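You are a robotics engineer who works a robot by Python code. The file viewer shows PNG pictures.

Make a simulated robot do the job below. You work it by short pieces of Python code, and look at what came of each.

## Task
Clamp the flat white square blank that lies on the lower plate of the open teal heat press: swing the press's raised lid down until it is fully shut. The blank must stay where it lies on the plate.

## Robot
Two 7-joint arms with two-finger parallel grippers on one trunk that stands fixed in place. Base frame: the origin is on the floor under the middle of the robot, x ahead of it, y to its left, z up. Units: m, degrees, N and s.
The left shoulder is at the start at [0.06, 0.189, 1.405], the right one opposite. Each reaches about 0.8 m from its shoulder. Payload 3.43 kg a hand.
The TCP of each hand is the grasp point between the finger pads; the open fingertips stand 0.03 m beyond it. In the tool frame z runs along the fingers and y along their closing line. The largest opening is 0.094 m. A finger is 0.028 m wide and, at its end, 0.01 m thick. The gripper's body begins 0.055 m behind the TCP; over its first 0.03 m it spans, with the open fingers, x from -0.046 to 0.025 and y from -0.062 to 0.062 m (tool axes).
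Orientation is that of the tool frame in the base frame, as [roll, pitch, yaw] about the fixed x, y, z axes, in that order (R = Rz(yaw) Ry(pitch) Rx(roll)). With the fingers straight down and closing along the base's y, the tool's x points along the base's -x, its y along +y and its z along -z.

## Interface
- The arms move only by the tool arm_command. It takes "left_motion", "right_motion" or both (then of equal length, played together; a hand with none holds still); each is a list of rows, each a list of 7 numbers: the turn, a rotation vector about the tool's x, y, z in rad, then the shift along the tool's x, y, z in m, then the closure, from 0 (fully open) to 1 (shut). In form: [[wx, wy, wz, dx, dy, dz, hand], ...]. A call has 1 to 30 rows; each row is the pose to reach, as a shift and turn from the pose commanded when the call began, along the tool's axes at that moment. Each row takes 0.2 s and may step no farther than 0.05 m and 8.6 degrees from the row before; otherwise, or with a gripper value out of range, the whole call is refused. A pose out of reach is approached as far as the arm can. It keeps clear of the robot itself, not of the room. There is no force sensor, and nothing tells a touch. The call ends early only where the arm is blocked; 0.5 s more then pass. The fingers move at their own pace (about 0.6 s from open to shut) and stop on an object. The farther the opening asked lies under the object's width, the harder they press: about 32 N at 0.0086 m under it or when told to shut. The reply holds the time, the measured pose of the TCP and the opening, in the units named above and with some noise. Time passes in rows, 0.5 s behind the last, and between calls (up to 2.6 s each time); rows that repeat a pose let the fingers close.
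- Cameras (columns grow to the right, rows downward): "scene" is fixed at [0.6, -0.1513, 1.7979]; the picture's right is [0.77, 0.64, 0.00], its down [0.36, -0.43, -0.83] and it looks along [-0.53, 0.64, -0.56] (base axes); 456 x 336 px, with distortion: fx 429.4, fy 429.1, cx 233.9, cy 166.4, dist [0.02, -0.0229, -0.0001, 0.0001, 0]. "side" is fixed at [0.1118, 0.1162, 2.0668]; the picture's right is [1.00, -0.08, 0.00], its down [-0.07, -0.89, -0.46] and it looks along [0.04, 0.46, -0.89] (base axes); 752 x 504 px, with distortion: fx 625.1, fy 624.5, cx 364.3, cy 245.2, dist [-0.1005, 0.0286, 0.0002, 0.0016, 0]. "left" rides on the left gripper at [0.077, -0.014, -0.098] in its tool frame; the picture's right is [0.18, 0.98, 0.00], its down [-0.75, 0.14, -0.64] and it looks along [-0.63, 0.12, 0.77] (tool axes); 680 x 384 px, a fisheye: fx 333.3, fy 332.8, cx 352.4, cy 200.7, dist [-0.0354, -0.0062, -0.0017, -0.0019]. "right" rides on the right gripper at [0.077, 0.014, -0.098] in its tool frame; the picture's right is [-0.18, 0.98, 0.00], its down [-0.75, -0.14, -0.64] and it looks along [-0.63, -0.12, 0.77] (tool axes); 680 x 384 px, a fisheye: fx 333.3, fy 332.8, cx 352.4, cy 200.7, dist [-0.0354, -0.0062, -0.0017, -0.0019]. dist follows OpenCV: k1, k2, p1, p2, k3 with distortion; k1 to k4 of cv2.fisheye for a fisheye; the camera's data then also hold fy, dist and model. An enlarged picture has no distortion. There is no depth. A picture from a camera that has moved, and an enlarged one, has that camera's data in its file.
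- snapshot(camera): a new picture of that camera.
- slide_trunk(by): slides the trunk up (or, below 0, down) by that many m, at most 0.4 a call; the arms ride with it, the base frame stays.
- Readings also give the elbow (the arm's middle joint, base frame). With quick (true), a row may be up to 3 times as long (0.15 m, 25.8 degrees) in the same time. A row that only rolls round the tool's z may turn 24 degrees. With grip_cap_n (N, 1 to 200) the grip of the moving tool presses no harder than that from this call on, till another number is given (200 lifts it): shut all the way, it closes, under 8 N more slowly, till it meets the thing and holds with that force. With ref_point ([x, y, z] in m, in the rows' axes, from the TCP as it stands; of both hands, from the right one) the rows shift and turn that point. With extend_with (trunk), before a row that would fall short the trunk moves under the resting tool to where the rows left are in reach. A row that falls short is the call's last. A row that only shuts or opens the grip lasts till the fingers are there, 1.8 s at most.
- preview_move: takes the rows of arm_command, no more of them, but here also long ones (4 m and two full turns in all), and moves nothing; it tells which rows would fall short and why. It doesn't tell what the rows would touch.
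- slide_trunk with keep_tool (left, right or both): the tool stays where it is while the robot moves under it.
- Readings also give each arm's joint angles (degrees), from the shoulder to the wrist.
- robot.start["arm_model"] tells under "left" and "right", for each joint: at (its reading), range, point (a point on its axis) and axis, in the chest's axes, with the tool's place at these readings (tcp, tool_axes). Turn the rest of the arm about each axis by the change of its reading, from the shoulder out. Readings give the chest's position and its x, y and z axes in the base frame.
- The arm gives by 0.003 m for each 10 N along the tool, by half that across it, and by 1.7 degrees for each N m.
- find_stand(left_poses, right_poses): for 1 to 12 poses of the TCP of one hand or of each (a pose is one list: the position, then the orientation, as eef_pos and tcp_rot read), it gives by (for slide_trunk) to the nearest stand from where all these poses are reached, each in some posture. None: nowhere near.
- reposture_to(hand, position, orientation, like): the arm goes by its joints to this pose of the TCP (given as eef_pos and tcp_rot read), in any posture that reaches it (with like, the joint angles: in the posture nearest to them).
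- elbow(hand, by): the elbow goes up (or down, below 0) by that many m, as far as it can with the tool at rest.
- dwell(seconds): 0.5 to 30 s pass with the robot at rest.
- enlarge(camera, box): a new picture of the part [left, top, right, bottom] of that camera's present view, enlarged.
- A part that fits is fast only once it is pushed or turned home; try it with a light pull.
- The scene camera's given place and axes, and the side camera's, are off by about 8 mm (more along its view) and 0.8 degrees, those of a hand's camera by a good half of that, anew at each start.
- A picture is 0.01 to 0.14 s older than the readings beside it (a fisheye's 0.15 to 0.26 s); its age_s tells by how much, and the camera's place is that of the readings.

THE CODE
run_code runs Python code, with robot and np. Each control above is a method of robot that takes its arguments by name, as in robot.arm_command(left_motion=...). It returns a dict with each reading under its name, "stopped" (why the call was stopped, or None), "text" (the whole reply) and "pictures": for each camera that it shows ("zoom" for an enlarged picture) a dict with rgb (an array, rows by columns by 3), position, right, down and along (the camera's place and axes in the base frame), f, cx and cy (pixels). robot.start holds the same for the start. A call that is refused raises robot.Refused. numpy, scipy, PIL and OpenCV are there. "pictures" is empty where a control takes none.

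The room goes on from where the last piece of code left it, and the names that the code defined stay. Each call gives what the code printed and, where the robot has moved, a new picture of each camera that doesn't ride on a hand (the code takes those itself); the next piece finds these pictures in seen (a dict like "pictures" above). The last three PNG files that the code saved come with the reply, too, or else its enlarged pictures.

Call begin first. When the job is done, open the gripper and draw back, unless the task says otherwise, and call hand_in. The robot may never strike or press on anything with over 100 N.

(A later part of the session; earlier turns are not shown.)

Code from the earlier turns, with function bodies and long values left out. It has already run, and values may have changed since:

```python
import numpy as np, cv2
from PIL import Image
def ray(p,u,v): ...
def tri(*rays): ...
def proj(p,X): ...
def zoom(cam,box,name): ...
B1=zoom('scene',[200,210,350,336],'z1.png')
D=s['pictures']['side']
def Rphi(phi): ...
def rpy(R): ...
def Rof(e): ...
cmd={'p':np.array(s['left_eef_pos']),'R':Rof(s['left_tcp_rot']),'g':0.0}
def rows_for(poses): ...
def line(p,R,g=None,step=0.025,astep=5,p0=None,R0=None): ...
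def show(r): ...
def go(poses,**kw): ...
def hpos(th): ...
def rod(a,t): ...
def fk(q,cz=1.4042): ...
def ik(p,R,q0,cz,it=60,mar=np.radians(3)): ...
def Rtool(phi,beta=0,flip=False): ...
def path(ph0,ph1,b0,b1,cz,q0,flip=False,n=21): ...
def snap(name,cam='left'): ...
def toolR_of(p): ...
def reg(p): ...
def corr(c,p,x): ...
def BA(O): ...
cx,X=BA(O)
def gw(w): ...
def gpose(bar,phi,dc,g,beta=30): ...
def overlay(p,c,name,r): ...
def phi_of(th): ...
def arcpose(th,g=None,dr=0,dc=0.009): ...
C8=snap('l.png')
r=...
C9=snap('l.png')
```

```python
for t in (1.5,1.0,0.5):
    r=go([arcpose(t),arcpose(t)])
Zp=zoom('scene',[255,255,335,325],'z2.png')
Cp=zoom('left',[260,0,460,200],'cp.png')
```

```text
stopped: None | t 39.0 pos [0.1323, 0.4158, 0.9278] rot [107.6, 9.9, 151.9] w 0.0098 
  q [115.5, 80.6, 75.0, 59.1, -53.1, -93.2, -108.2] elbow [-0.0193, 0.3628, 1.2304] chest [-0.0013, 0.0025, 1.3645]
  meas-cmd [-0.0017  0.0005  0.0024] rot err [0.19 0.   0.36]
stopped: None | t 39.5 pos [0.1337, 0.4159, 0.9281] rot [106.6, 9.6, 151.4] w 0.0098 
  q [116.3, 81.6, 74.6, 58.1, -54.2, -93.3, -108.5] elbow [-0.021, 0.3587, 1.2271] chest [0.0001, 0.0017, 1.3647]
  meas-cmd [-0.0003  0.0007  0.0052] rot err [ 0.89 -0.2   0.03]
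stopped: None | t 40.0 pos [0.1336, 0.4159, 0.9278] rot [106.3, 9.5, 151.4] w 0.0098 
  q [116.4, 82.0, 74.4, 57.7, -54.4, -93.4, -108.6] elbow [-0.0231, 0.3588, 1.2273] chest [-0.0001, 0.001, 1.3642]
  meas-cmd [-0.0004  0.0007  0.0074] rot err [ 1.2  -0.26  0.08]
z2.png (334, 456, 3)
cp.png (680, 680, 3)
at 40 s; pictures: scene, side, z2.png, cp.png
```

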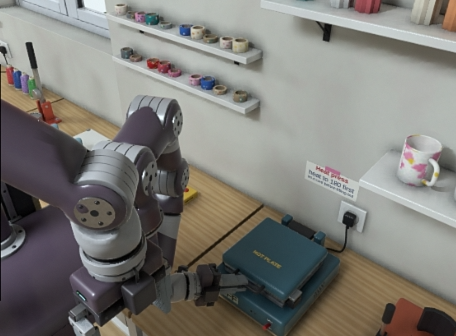

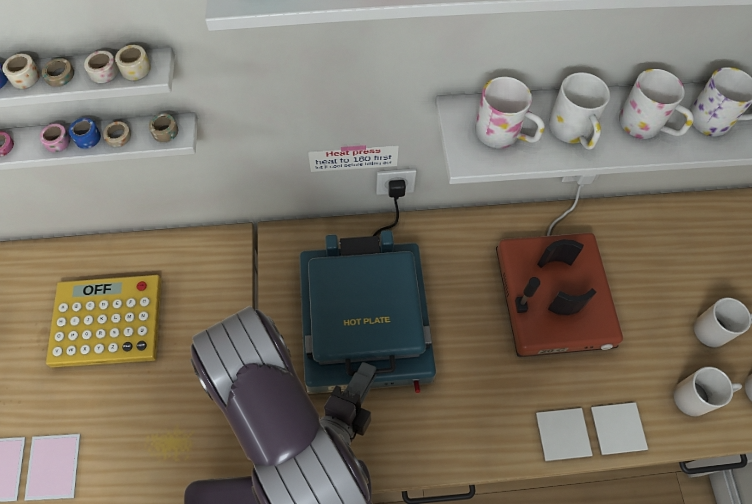

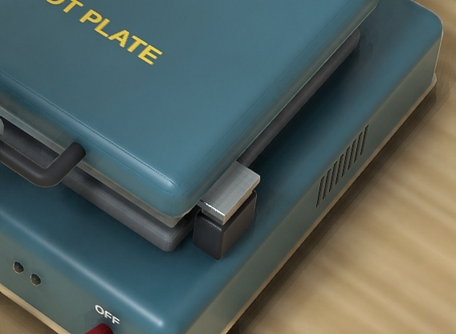

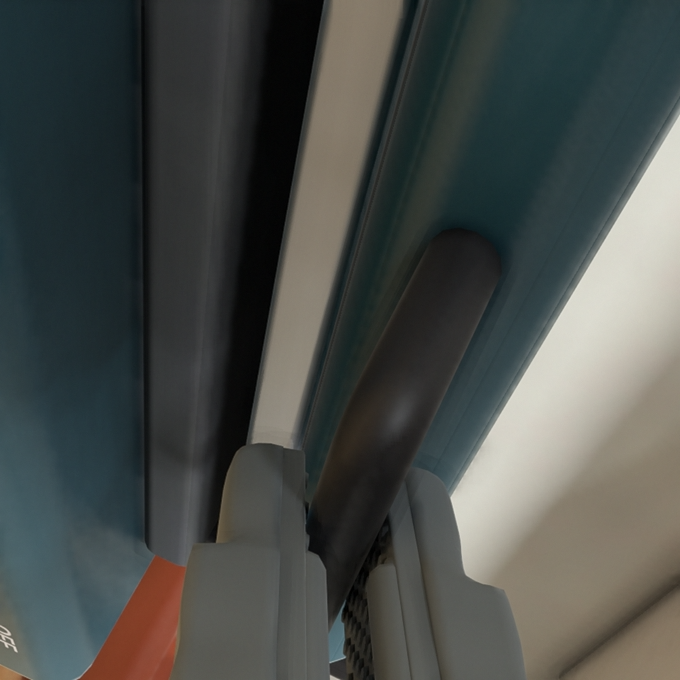

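```python
r=go([arcpose(1.2),arcpose(1.9),arcpose(1.9)])
r=go([(cmd['p'],cmd['R'],gw(0.022))]*4)
n=Rphi(phi_of(1.9))[:,2]
r=go(line(cmd['p']-0.05*n,cmd['R'],step=0.008))
r=robot.dwell(seconds=1.0)
Zr=zoom('scene',[255,255,335,325],'z2.png')
C10=snap('l.png');reg(C10)
Ds=zoom('side',[290,230,450,400],'d.png')
```

```text
stopped: None | t 40.7 pos [0.134, 0.4161, 0.9287] rot [107.5, 9.9, 151.5] w 0.0098 
  q [116.2, 80.4, 75.1, 59.2, -54.0, -92.8, -108.4] elbow [-0.0249, 0.3603, 1.2288] chest [-0.0013, 0.0025, 1.3625]
  meas-cmd [0.     0.0007 0.0012] rot err [ 0.51 -0.04 -0.02]
stopped: None | t 42.1 pos [0.1346, 0.4153, 0.9274] rot [108.0, 10.1, 151.6] w 0.022 
  q [115.6, 80.0, 75.3, 59.7, -53.3, -92.7, -108.2] elbow [-0.0233, 0.3619, 1.2326] chest [-0.0002, 0.0023, 1.3635]
  meas-cmd [ 0.0006 -0.0001 -0.0001] rot err [-0.01  0.01 -0.01]
stopped: None | t 43.5 pos [0.1348, 0.388, 0.9377] rot [108.0, 10.1, 151.6] w 0.022 
  q [129.3, 79.4, 78.2, 61.2, -64.3, -87.6, -115.8] elbow [-0.0556, 0.3333, 1.2318] chest [-0.0001, 0.0025, 1.3635]
  meas-cmd [ 0.0008  0.0195 -0.0073] rot err [-0.01  0.01 -0.01]
z2.png (334, 456, 3)
d.png (503, 752, 3)
at 44 s; pictures: scene, side, z2.png, l.png, d.png
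```

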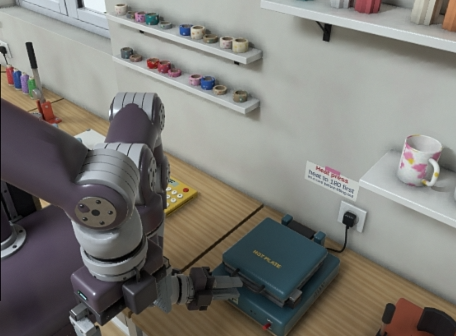

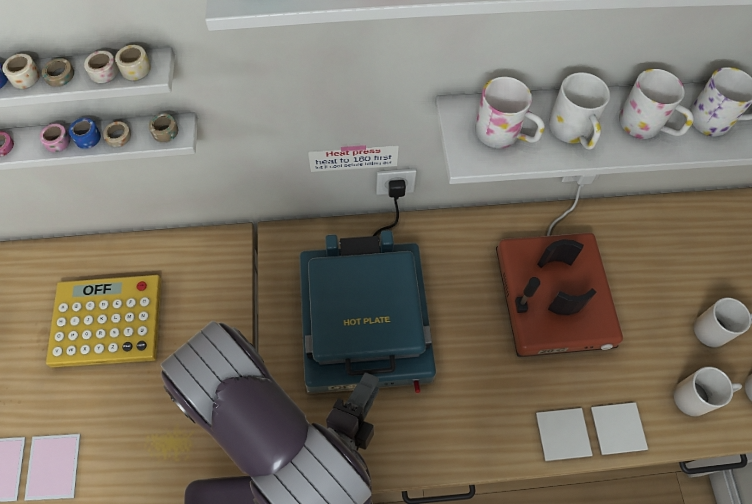

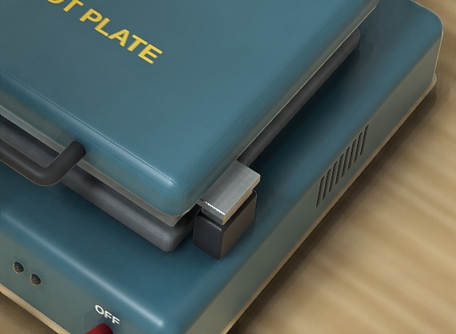

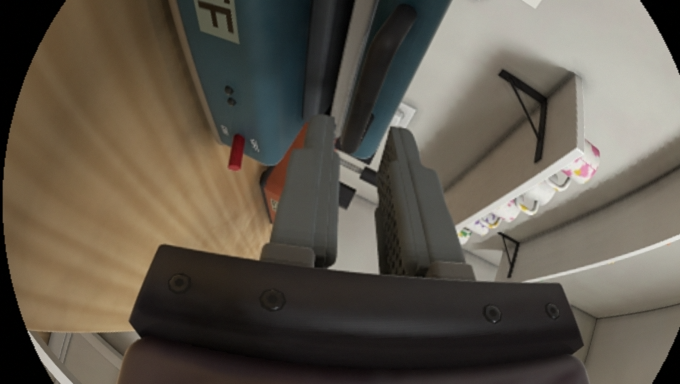

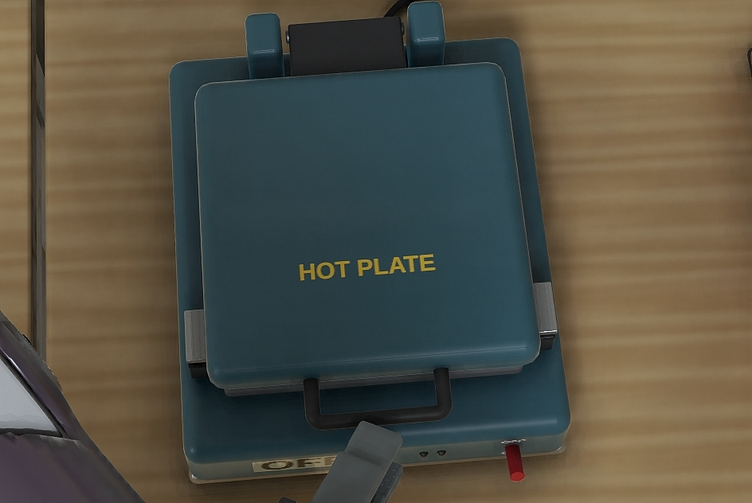

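```python
print(r['text'][:300])
cmd['p']=np.array(r['left_eef_pos']);cmd['R']=Rof(r['left_tcp_rot'])
a=cmd['p']+[0.025,-0.008,0.003];b=a+[0,0,0.12]
pth=line(a,cmd['R'],step=0.01)+line(b,cmd['R'],p0=a,step=0.015)
t=robot.preview_move(left_motion=rows_for(pth))['text'];print(t)
if t.startswith('every'):
    r=go(pth)
for uv in[(158,275),(157,360)]:
    o,d=ray(corr('d',D,cx),*uv);print('yellow',o+d*(0.85-o[2])/d[2])
o,d=ray(corr('d',Ds,cx),195,480);o2,d2=ray(corr('s',B1,cx),52,205);print('base foot',tri((o,d),(o2,d2)))
```

```text
clock: 44.5
left_eef_pos: [0.1346, 0.3879, 0.9378]
left_tcp_rot: [108.0, 10.1, 151.6]
left_grip_width: 0.022
left_joint angles: [129.2, 79.4, 78.2, 61.2, -64.2, -87.7, -115.7]
left_elbow: [-0.0556, 0.3333, 1.2318]
right_eef_pos: [0.2852, 0.0243, 1.3365]
right_tcp_rot: [-180.0, 0.0, -180.0]
right_gri
every row is in reach
stopped: None | t 47.2 pos [0.1609, 0.3828, 1.0623] rot [108.1, 10.1, 151.6] w 0.022 
  q [92.1, 48.6, 87.2, 92.4, -35.0, -112.8, -106.1] elbow [0.0517, 0.3924, 1.3319] chest [-0.0, 0.0024, 1.3635]
  meas-cmd [0.0013 0.0029 0.0015] rot err [-0.09  0.05 -0.02]
yellow [-0.2968  0.7012  0.85  ]
yellow [-0.2868  0.5095  0.85  ]
base foot (array([0.0176, 0.4301, 0.8129]), [3.711331254685196e-05, 3.7113312546985494e-05])
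at 47 s; pictures: scene, side
```

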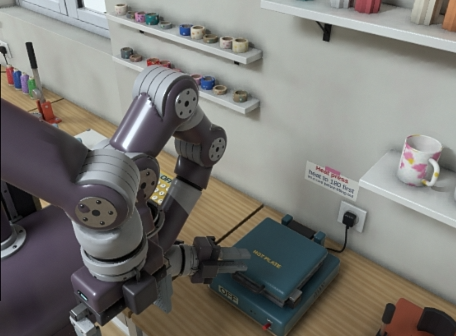

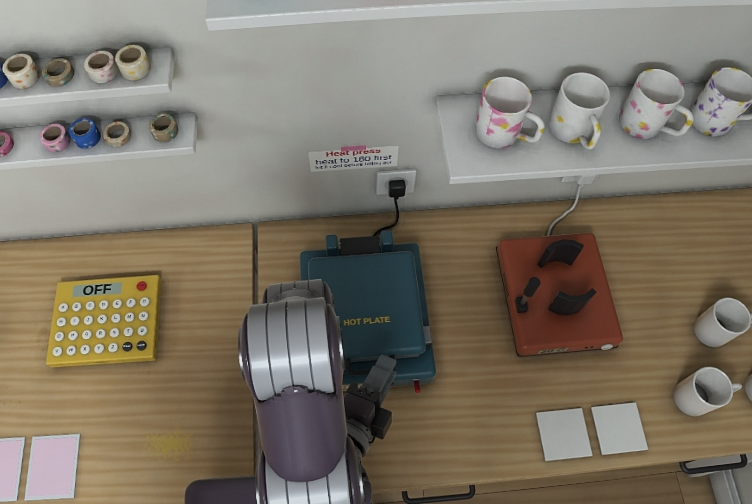

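```python
a=np.array([0.10,0.54,1.10]);Ra=Rtool(30,35);b=np.array([-0.055,0.58,1.05]);Rb=Rtool(0,45);c=np.array([-0.055,0.58,0.876])
p1=line(a,Ra,g=0.0)+line(b,Rb,g=0.0,p0=a,R0=Ra)
p2=line(c,Rb,g=0.0,p0=b,R0=Rb,step=0.02)
t=robot.preview_move(left_motion=rows_for(p1+p2))['text'];print(len(p1),len(p2),t)
if t.startswith('every'):
    r=go(p1)
    snap('l.png')
```

```text
15 9 every row is in reach
stopped: None | t 51.2 pos [-0.055, 0.5832, 1.0481] rot [-179.7, 45.1, -179.6] w 0.094 
  q [123.5, 71.3, 5.7, 75.0, -138.9, -63.9, 26.0] elbow [-0.1127, 0.4476, 1.4158] chest [-0.0017, 0.0027, 1.364]
  meas-cmd [-0.      0.0032 -0.0019] rot err [-0.21 -0.1   0.19]
at 51 s; pictures: scene, side, l.png
```

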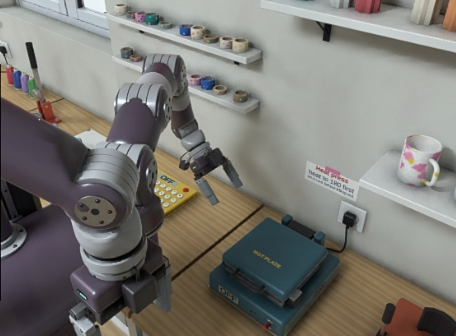

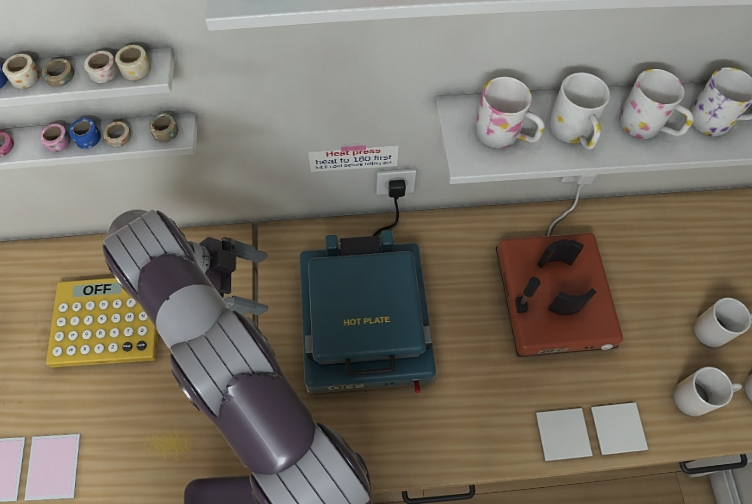

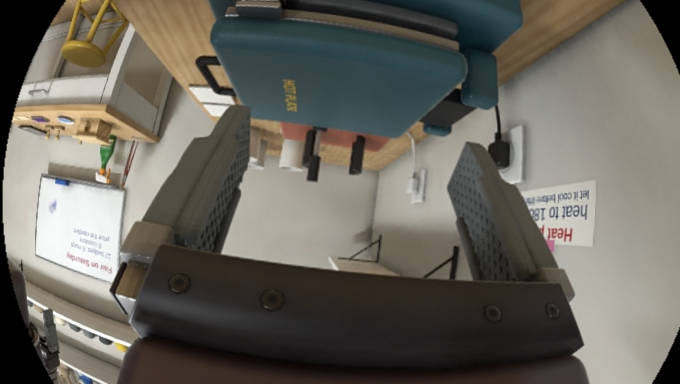

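```python
r=go(p2);r=robot.dwell(seconds=0.6)
C11=snap('l.png');reg(C11);print(C11['position'])
uv=proj(C11,[[0.03,0.46,0.89],[0.045,0.68,0.89]]);print(uv)
u0,u1=int(uv[0,0])-15,int(uv[1,0])+15;vm=int(uv[:,1].mean())
G=zoom('left',[u0,vm-80,u1,vm+80],'g.png')
Image.fromarray(G['rgb']).rotate(180).save('g.png')
G2=zoom('left',[int(uv[:,0].mean())-85,vm-60,int(uv[:,0].mean())+85,vm+60],'g2.png')
Image.fromarray((255*(G2['rgb']/255.)**0.5).astype(np.uint8)).rotate(180).save('g2.png')
```

```text
stopped: None | t 53.4 pos [-0.0551, 0.5803, 0.8736] rot [-179.6, 45.2, -179.9] w 0.094 
  q [123.6, 111.1, -2.4, 36.8, -140.9, -69.2, 30.5] elbow [-0.0977, 0.4293, 1.2218] chest [-0.0014, 0.0026, 1.3641]
  meas-cmd [-0.0001  0.0003 -0.0024] rot err [-0.28 -0.2  -0.18]
[-0.1802  0.566   0.8896]
[[157.0322 202.0563]
 [463.0116 246.1119]]
g.png (680, 680, 3)
g2.png (680, 680, 3)
at 54 s; pictures: scene, side, l.png, g.png, g2.png
```

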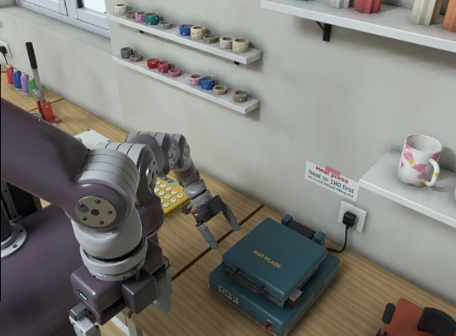

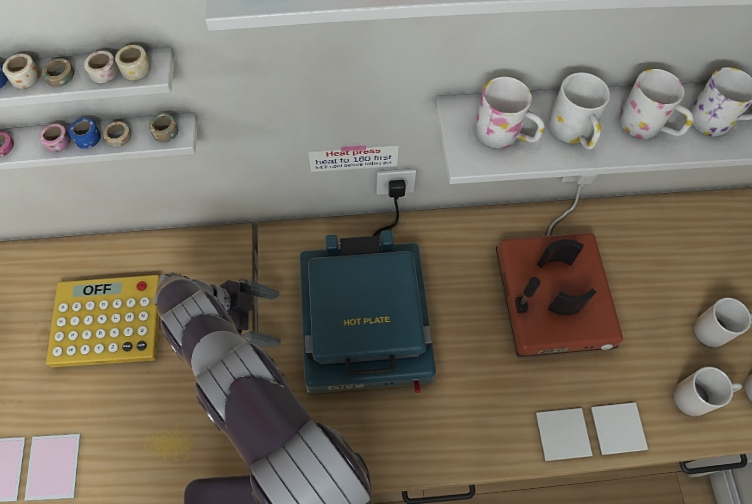

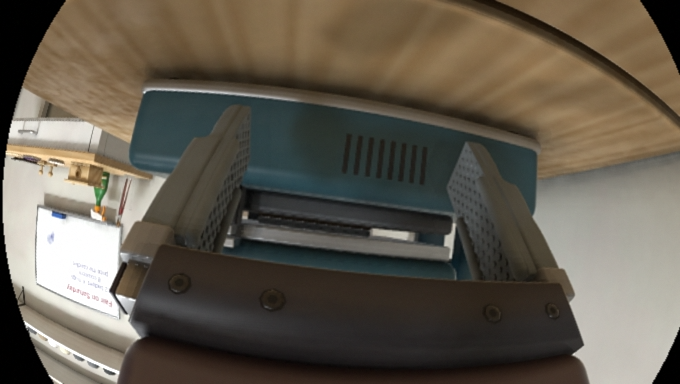

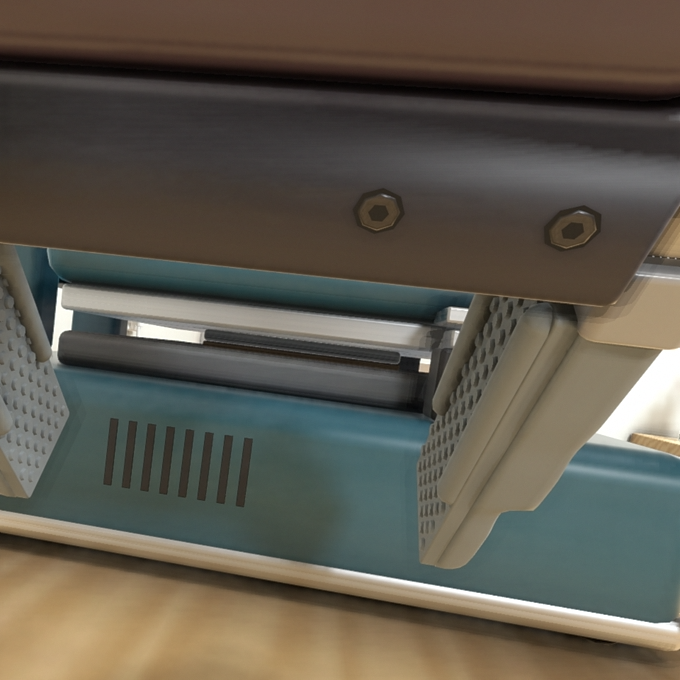

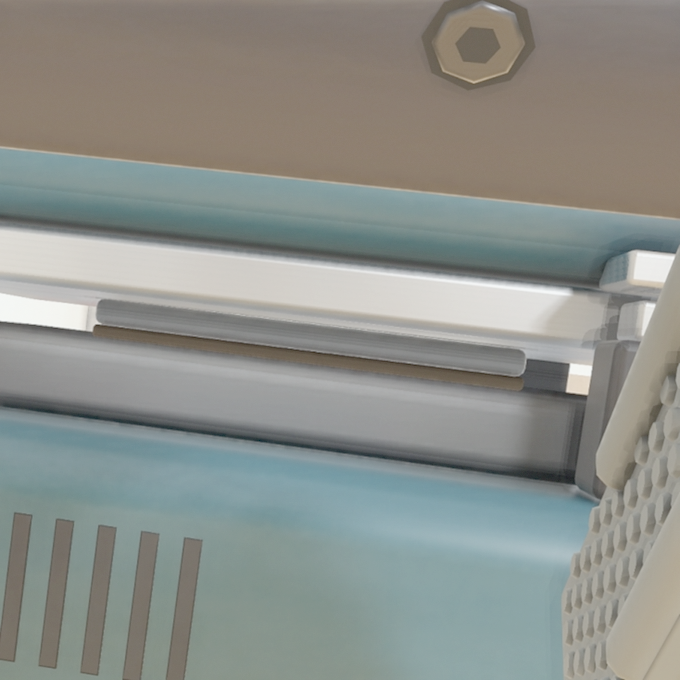

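```python
def lvl(p,name,gam=0.55):
    im=Image.fromarray((255*(p['rgb']/255.)**gam).astype(np.uint8));im.save(name)
r=go(line([-0.055,0.565,0.8800],Rb,step=0.006));r=robot.dwell(seconds=0.8);show(r)
C12=snap('l.png');reg(C12);print(C12['position'])
Gs=[]
for i,Pw in enumerate([[0.04,0.515,0.893],[0.096,0.60,0.893],[0.045,0.655,0.89]]):
    u,v=proj(C12,[Pw])[0];u,v=int(u),int(v)
    G=robot.enlarge(camera='left',box=[u-57,v-57,u+57,v+57])['pictures']['zoom'];Gs.append(G);lvl(G,f'g{i}.png')
```

```text
stopped: None | t 55.1 pos [-0.0532, 0.565, 0.8779] rot [-179.8, 45.1, -179.8] w 0.094 
  q [124.6, 104.5, 2.1, 45.1, -139.7, -64.5, 25.8] elbow [-0.1082, 0.4339, 1.2462] chest [-0.0015, 0.0024, 1.364]
  meas-cmd [ 0.0018  0.     -0.0021] rot err [-0.14 -0.1   0.06]
stopped: None | t 55.9 pos [-0.0529, 0.5646, 0.8778] rot [-179.7, 45.2, -179.6] w 0.094 
  q [124.5, 104.4, 2.1, 45.2, -139.7, -64.5, 25.8] elbow [-0.1082, 0.4339, 1.2462] chest [-0.0015, 0.0025, 1.364]
  meas-cmd [ 0.0021 -0.0004 -0.0022] rot err [-0.21 -0.2   0.19]
[-0.1763  0.5513  0.8926]
at 56 s; pictures: scene, side, g0.png, g1.png, g2.png
```

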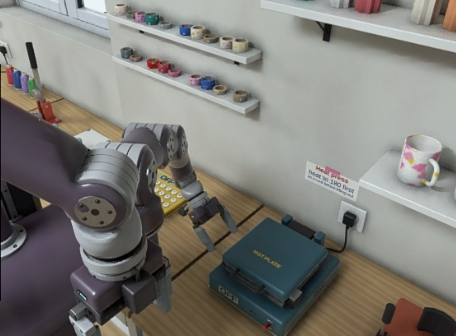

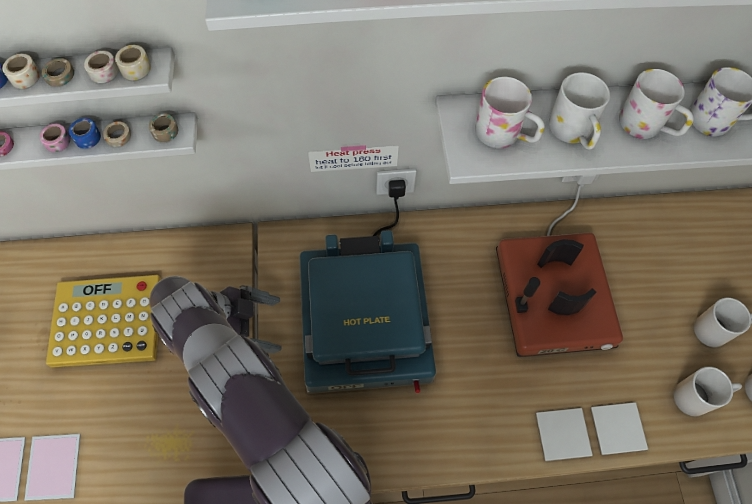

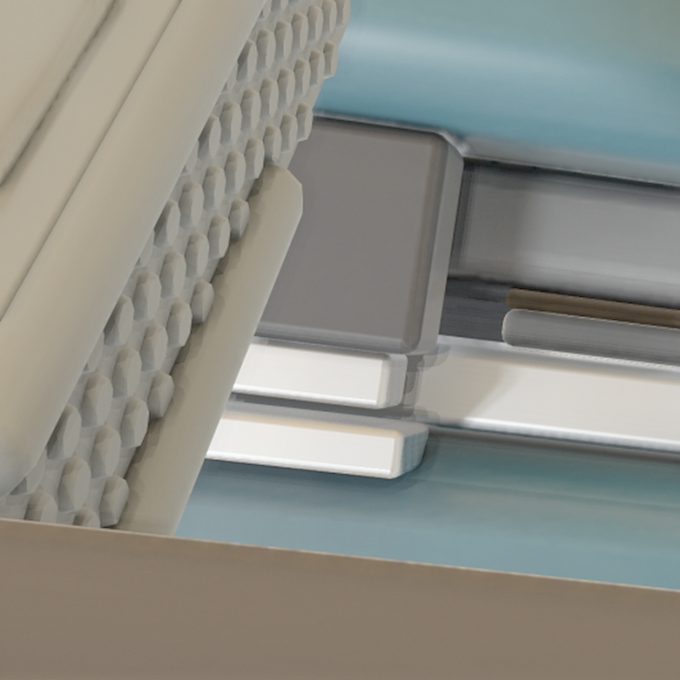

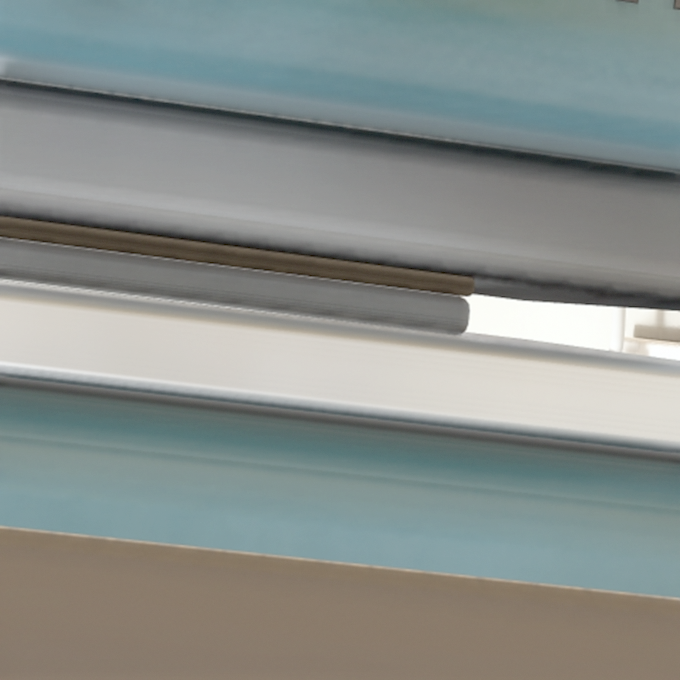

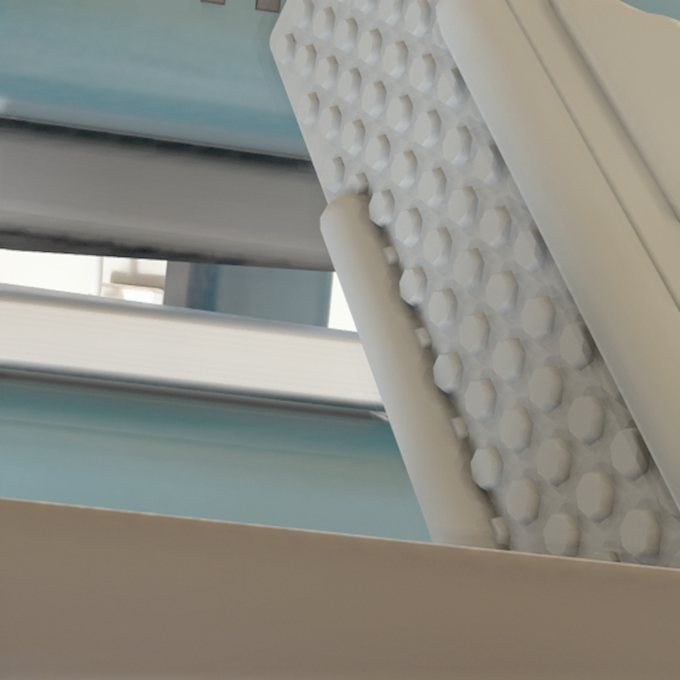

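```python
def onx(p,u,v,x):
    o,d=ray(corr('l',p,cx),u,v);return o+d*(x-o[0])/d[0]
print('blank front end',onx(Gs[0],503,325,0.096),'was',X['bFL'])
print('blank back end',onx(Gs[1],469,315,0.096),'was',X['bBL'])
print('upper plate lower edge front/back',onx(Gs[0],450,340,0.045),onx(Gs[2],330,328,0.045))
a=np.array([-0.055,0.565,1.10]);b=np.array([0.02,0.52,1.27])
pth=line(a,Rb,g=0.0,step=0.025)+line(b,Rtool(10,35),g=0.0,p0=a,R0=Rb)
t=robot.preview_move(left_motion=rows_for(pth))['text'];print(t)
if t.startswith('every'):
    r=go(pth);r=robot.dwell(seconds=3)
    zoom('scene',[200,200,360,336],'z1.png');zoom('side',[290,230,450,400],'z2.png')
```

```text
blank front end [0.096  0.5249 0.8896] was [0.0961 0.5218 0.8932]
blank back end [0.096  0.6184 0.8883] was [0.0961 0.6166 0.8922]
upper plate lower edge front/back [0.045  0.5238 0.8929] [0.045  0.6578 0.8909]
every row is in reach
stopped: None | t 60.3 pos [0.0209, 0.5224, 1.2689] rot [168.2, 34.3, 173.3] w 0.094 
  q [117.3, 18.3, 11.5, 115.9, -134.7, -53.7, 26.0] elbow [-0.0134, 0.3274, 1.6398] chest [-0.0002, 0.0008, 1.3692]
  meas-cmd [ 0.0009  0.0024 -0.0011] rot err [-0.27  0.13  0.04]
z1.png (334, 456, 3)
z2.png (503, 752, 3)
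at 63 s; pictures: scene, side, z1.png, z2.png
```

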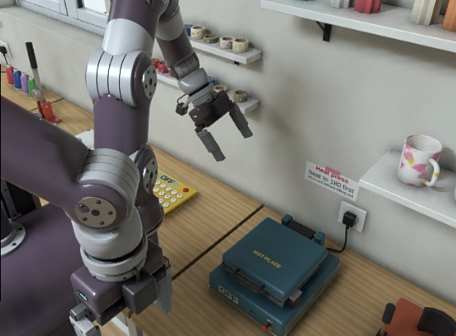

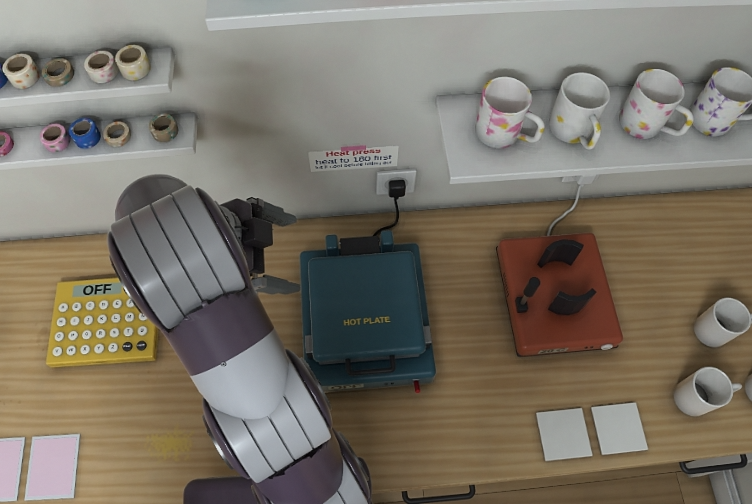

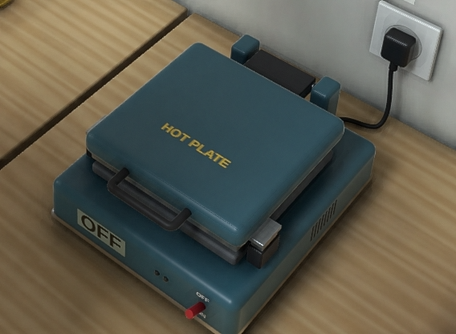

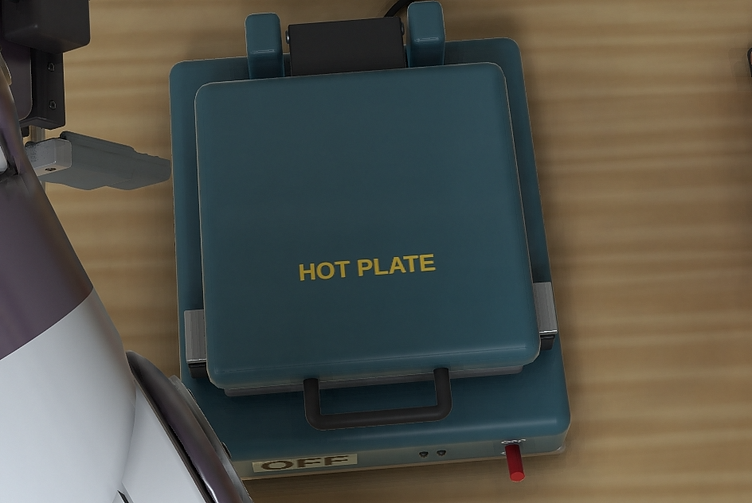

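Request:
hand_in()

```text
Handed in.
```

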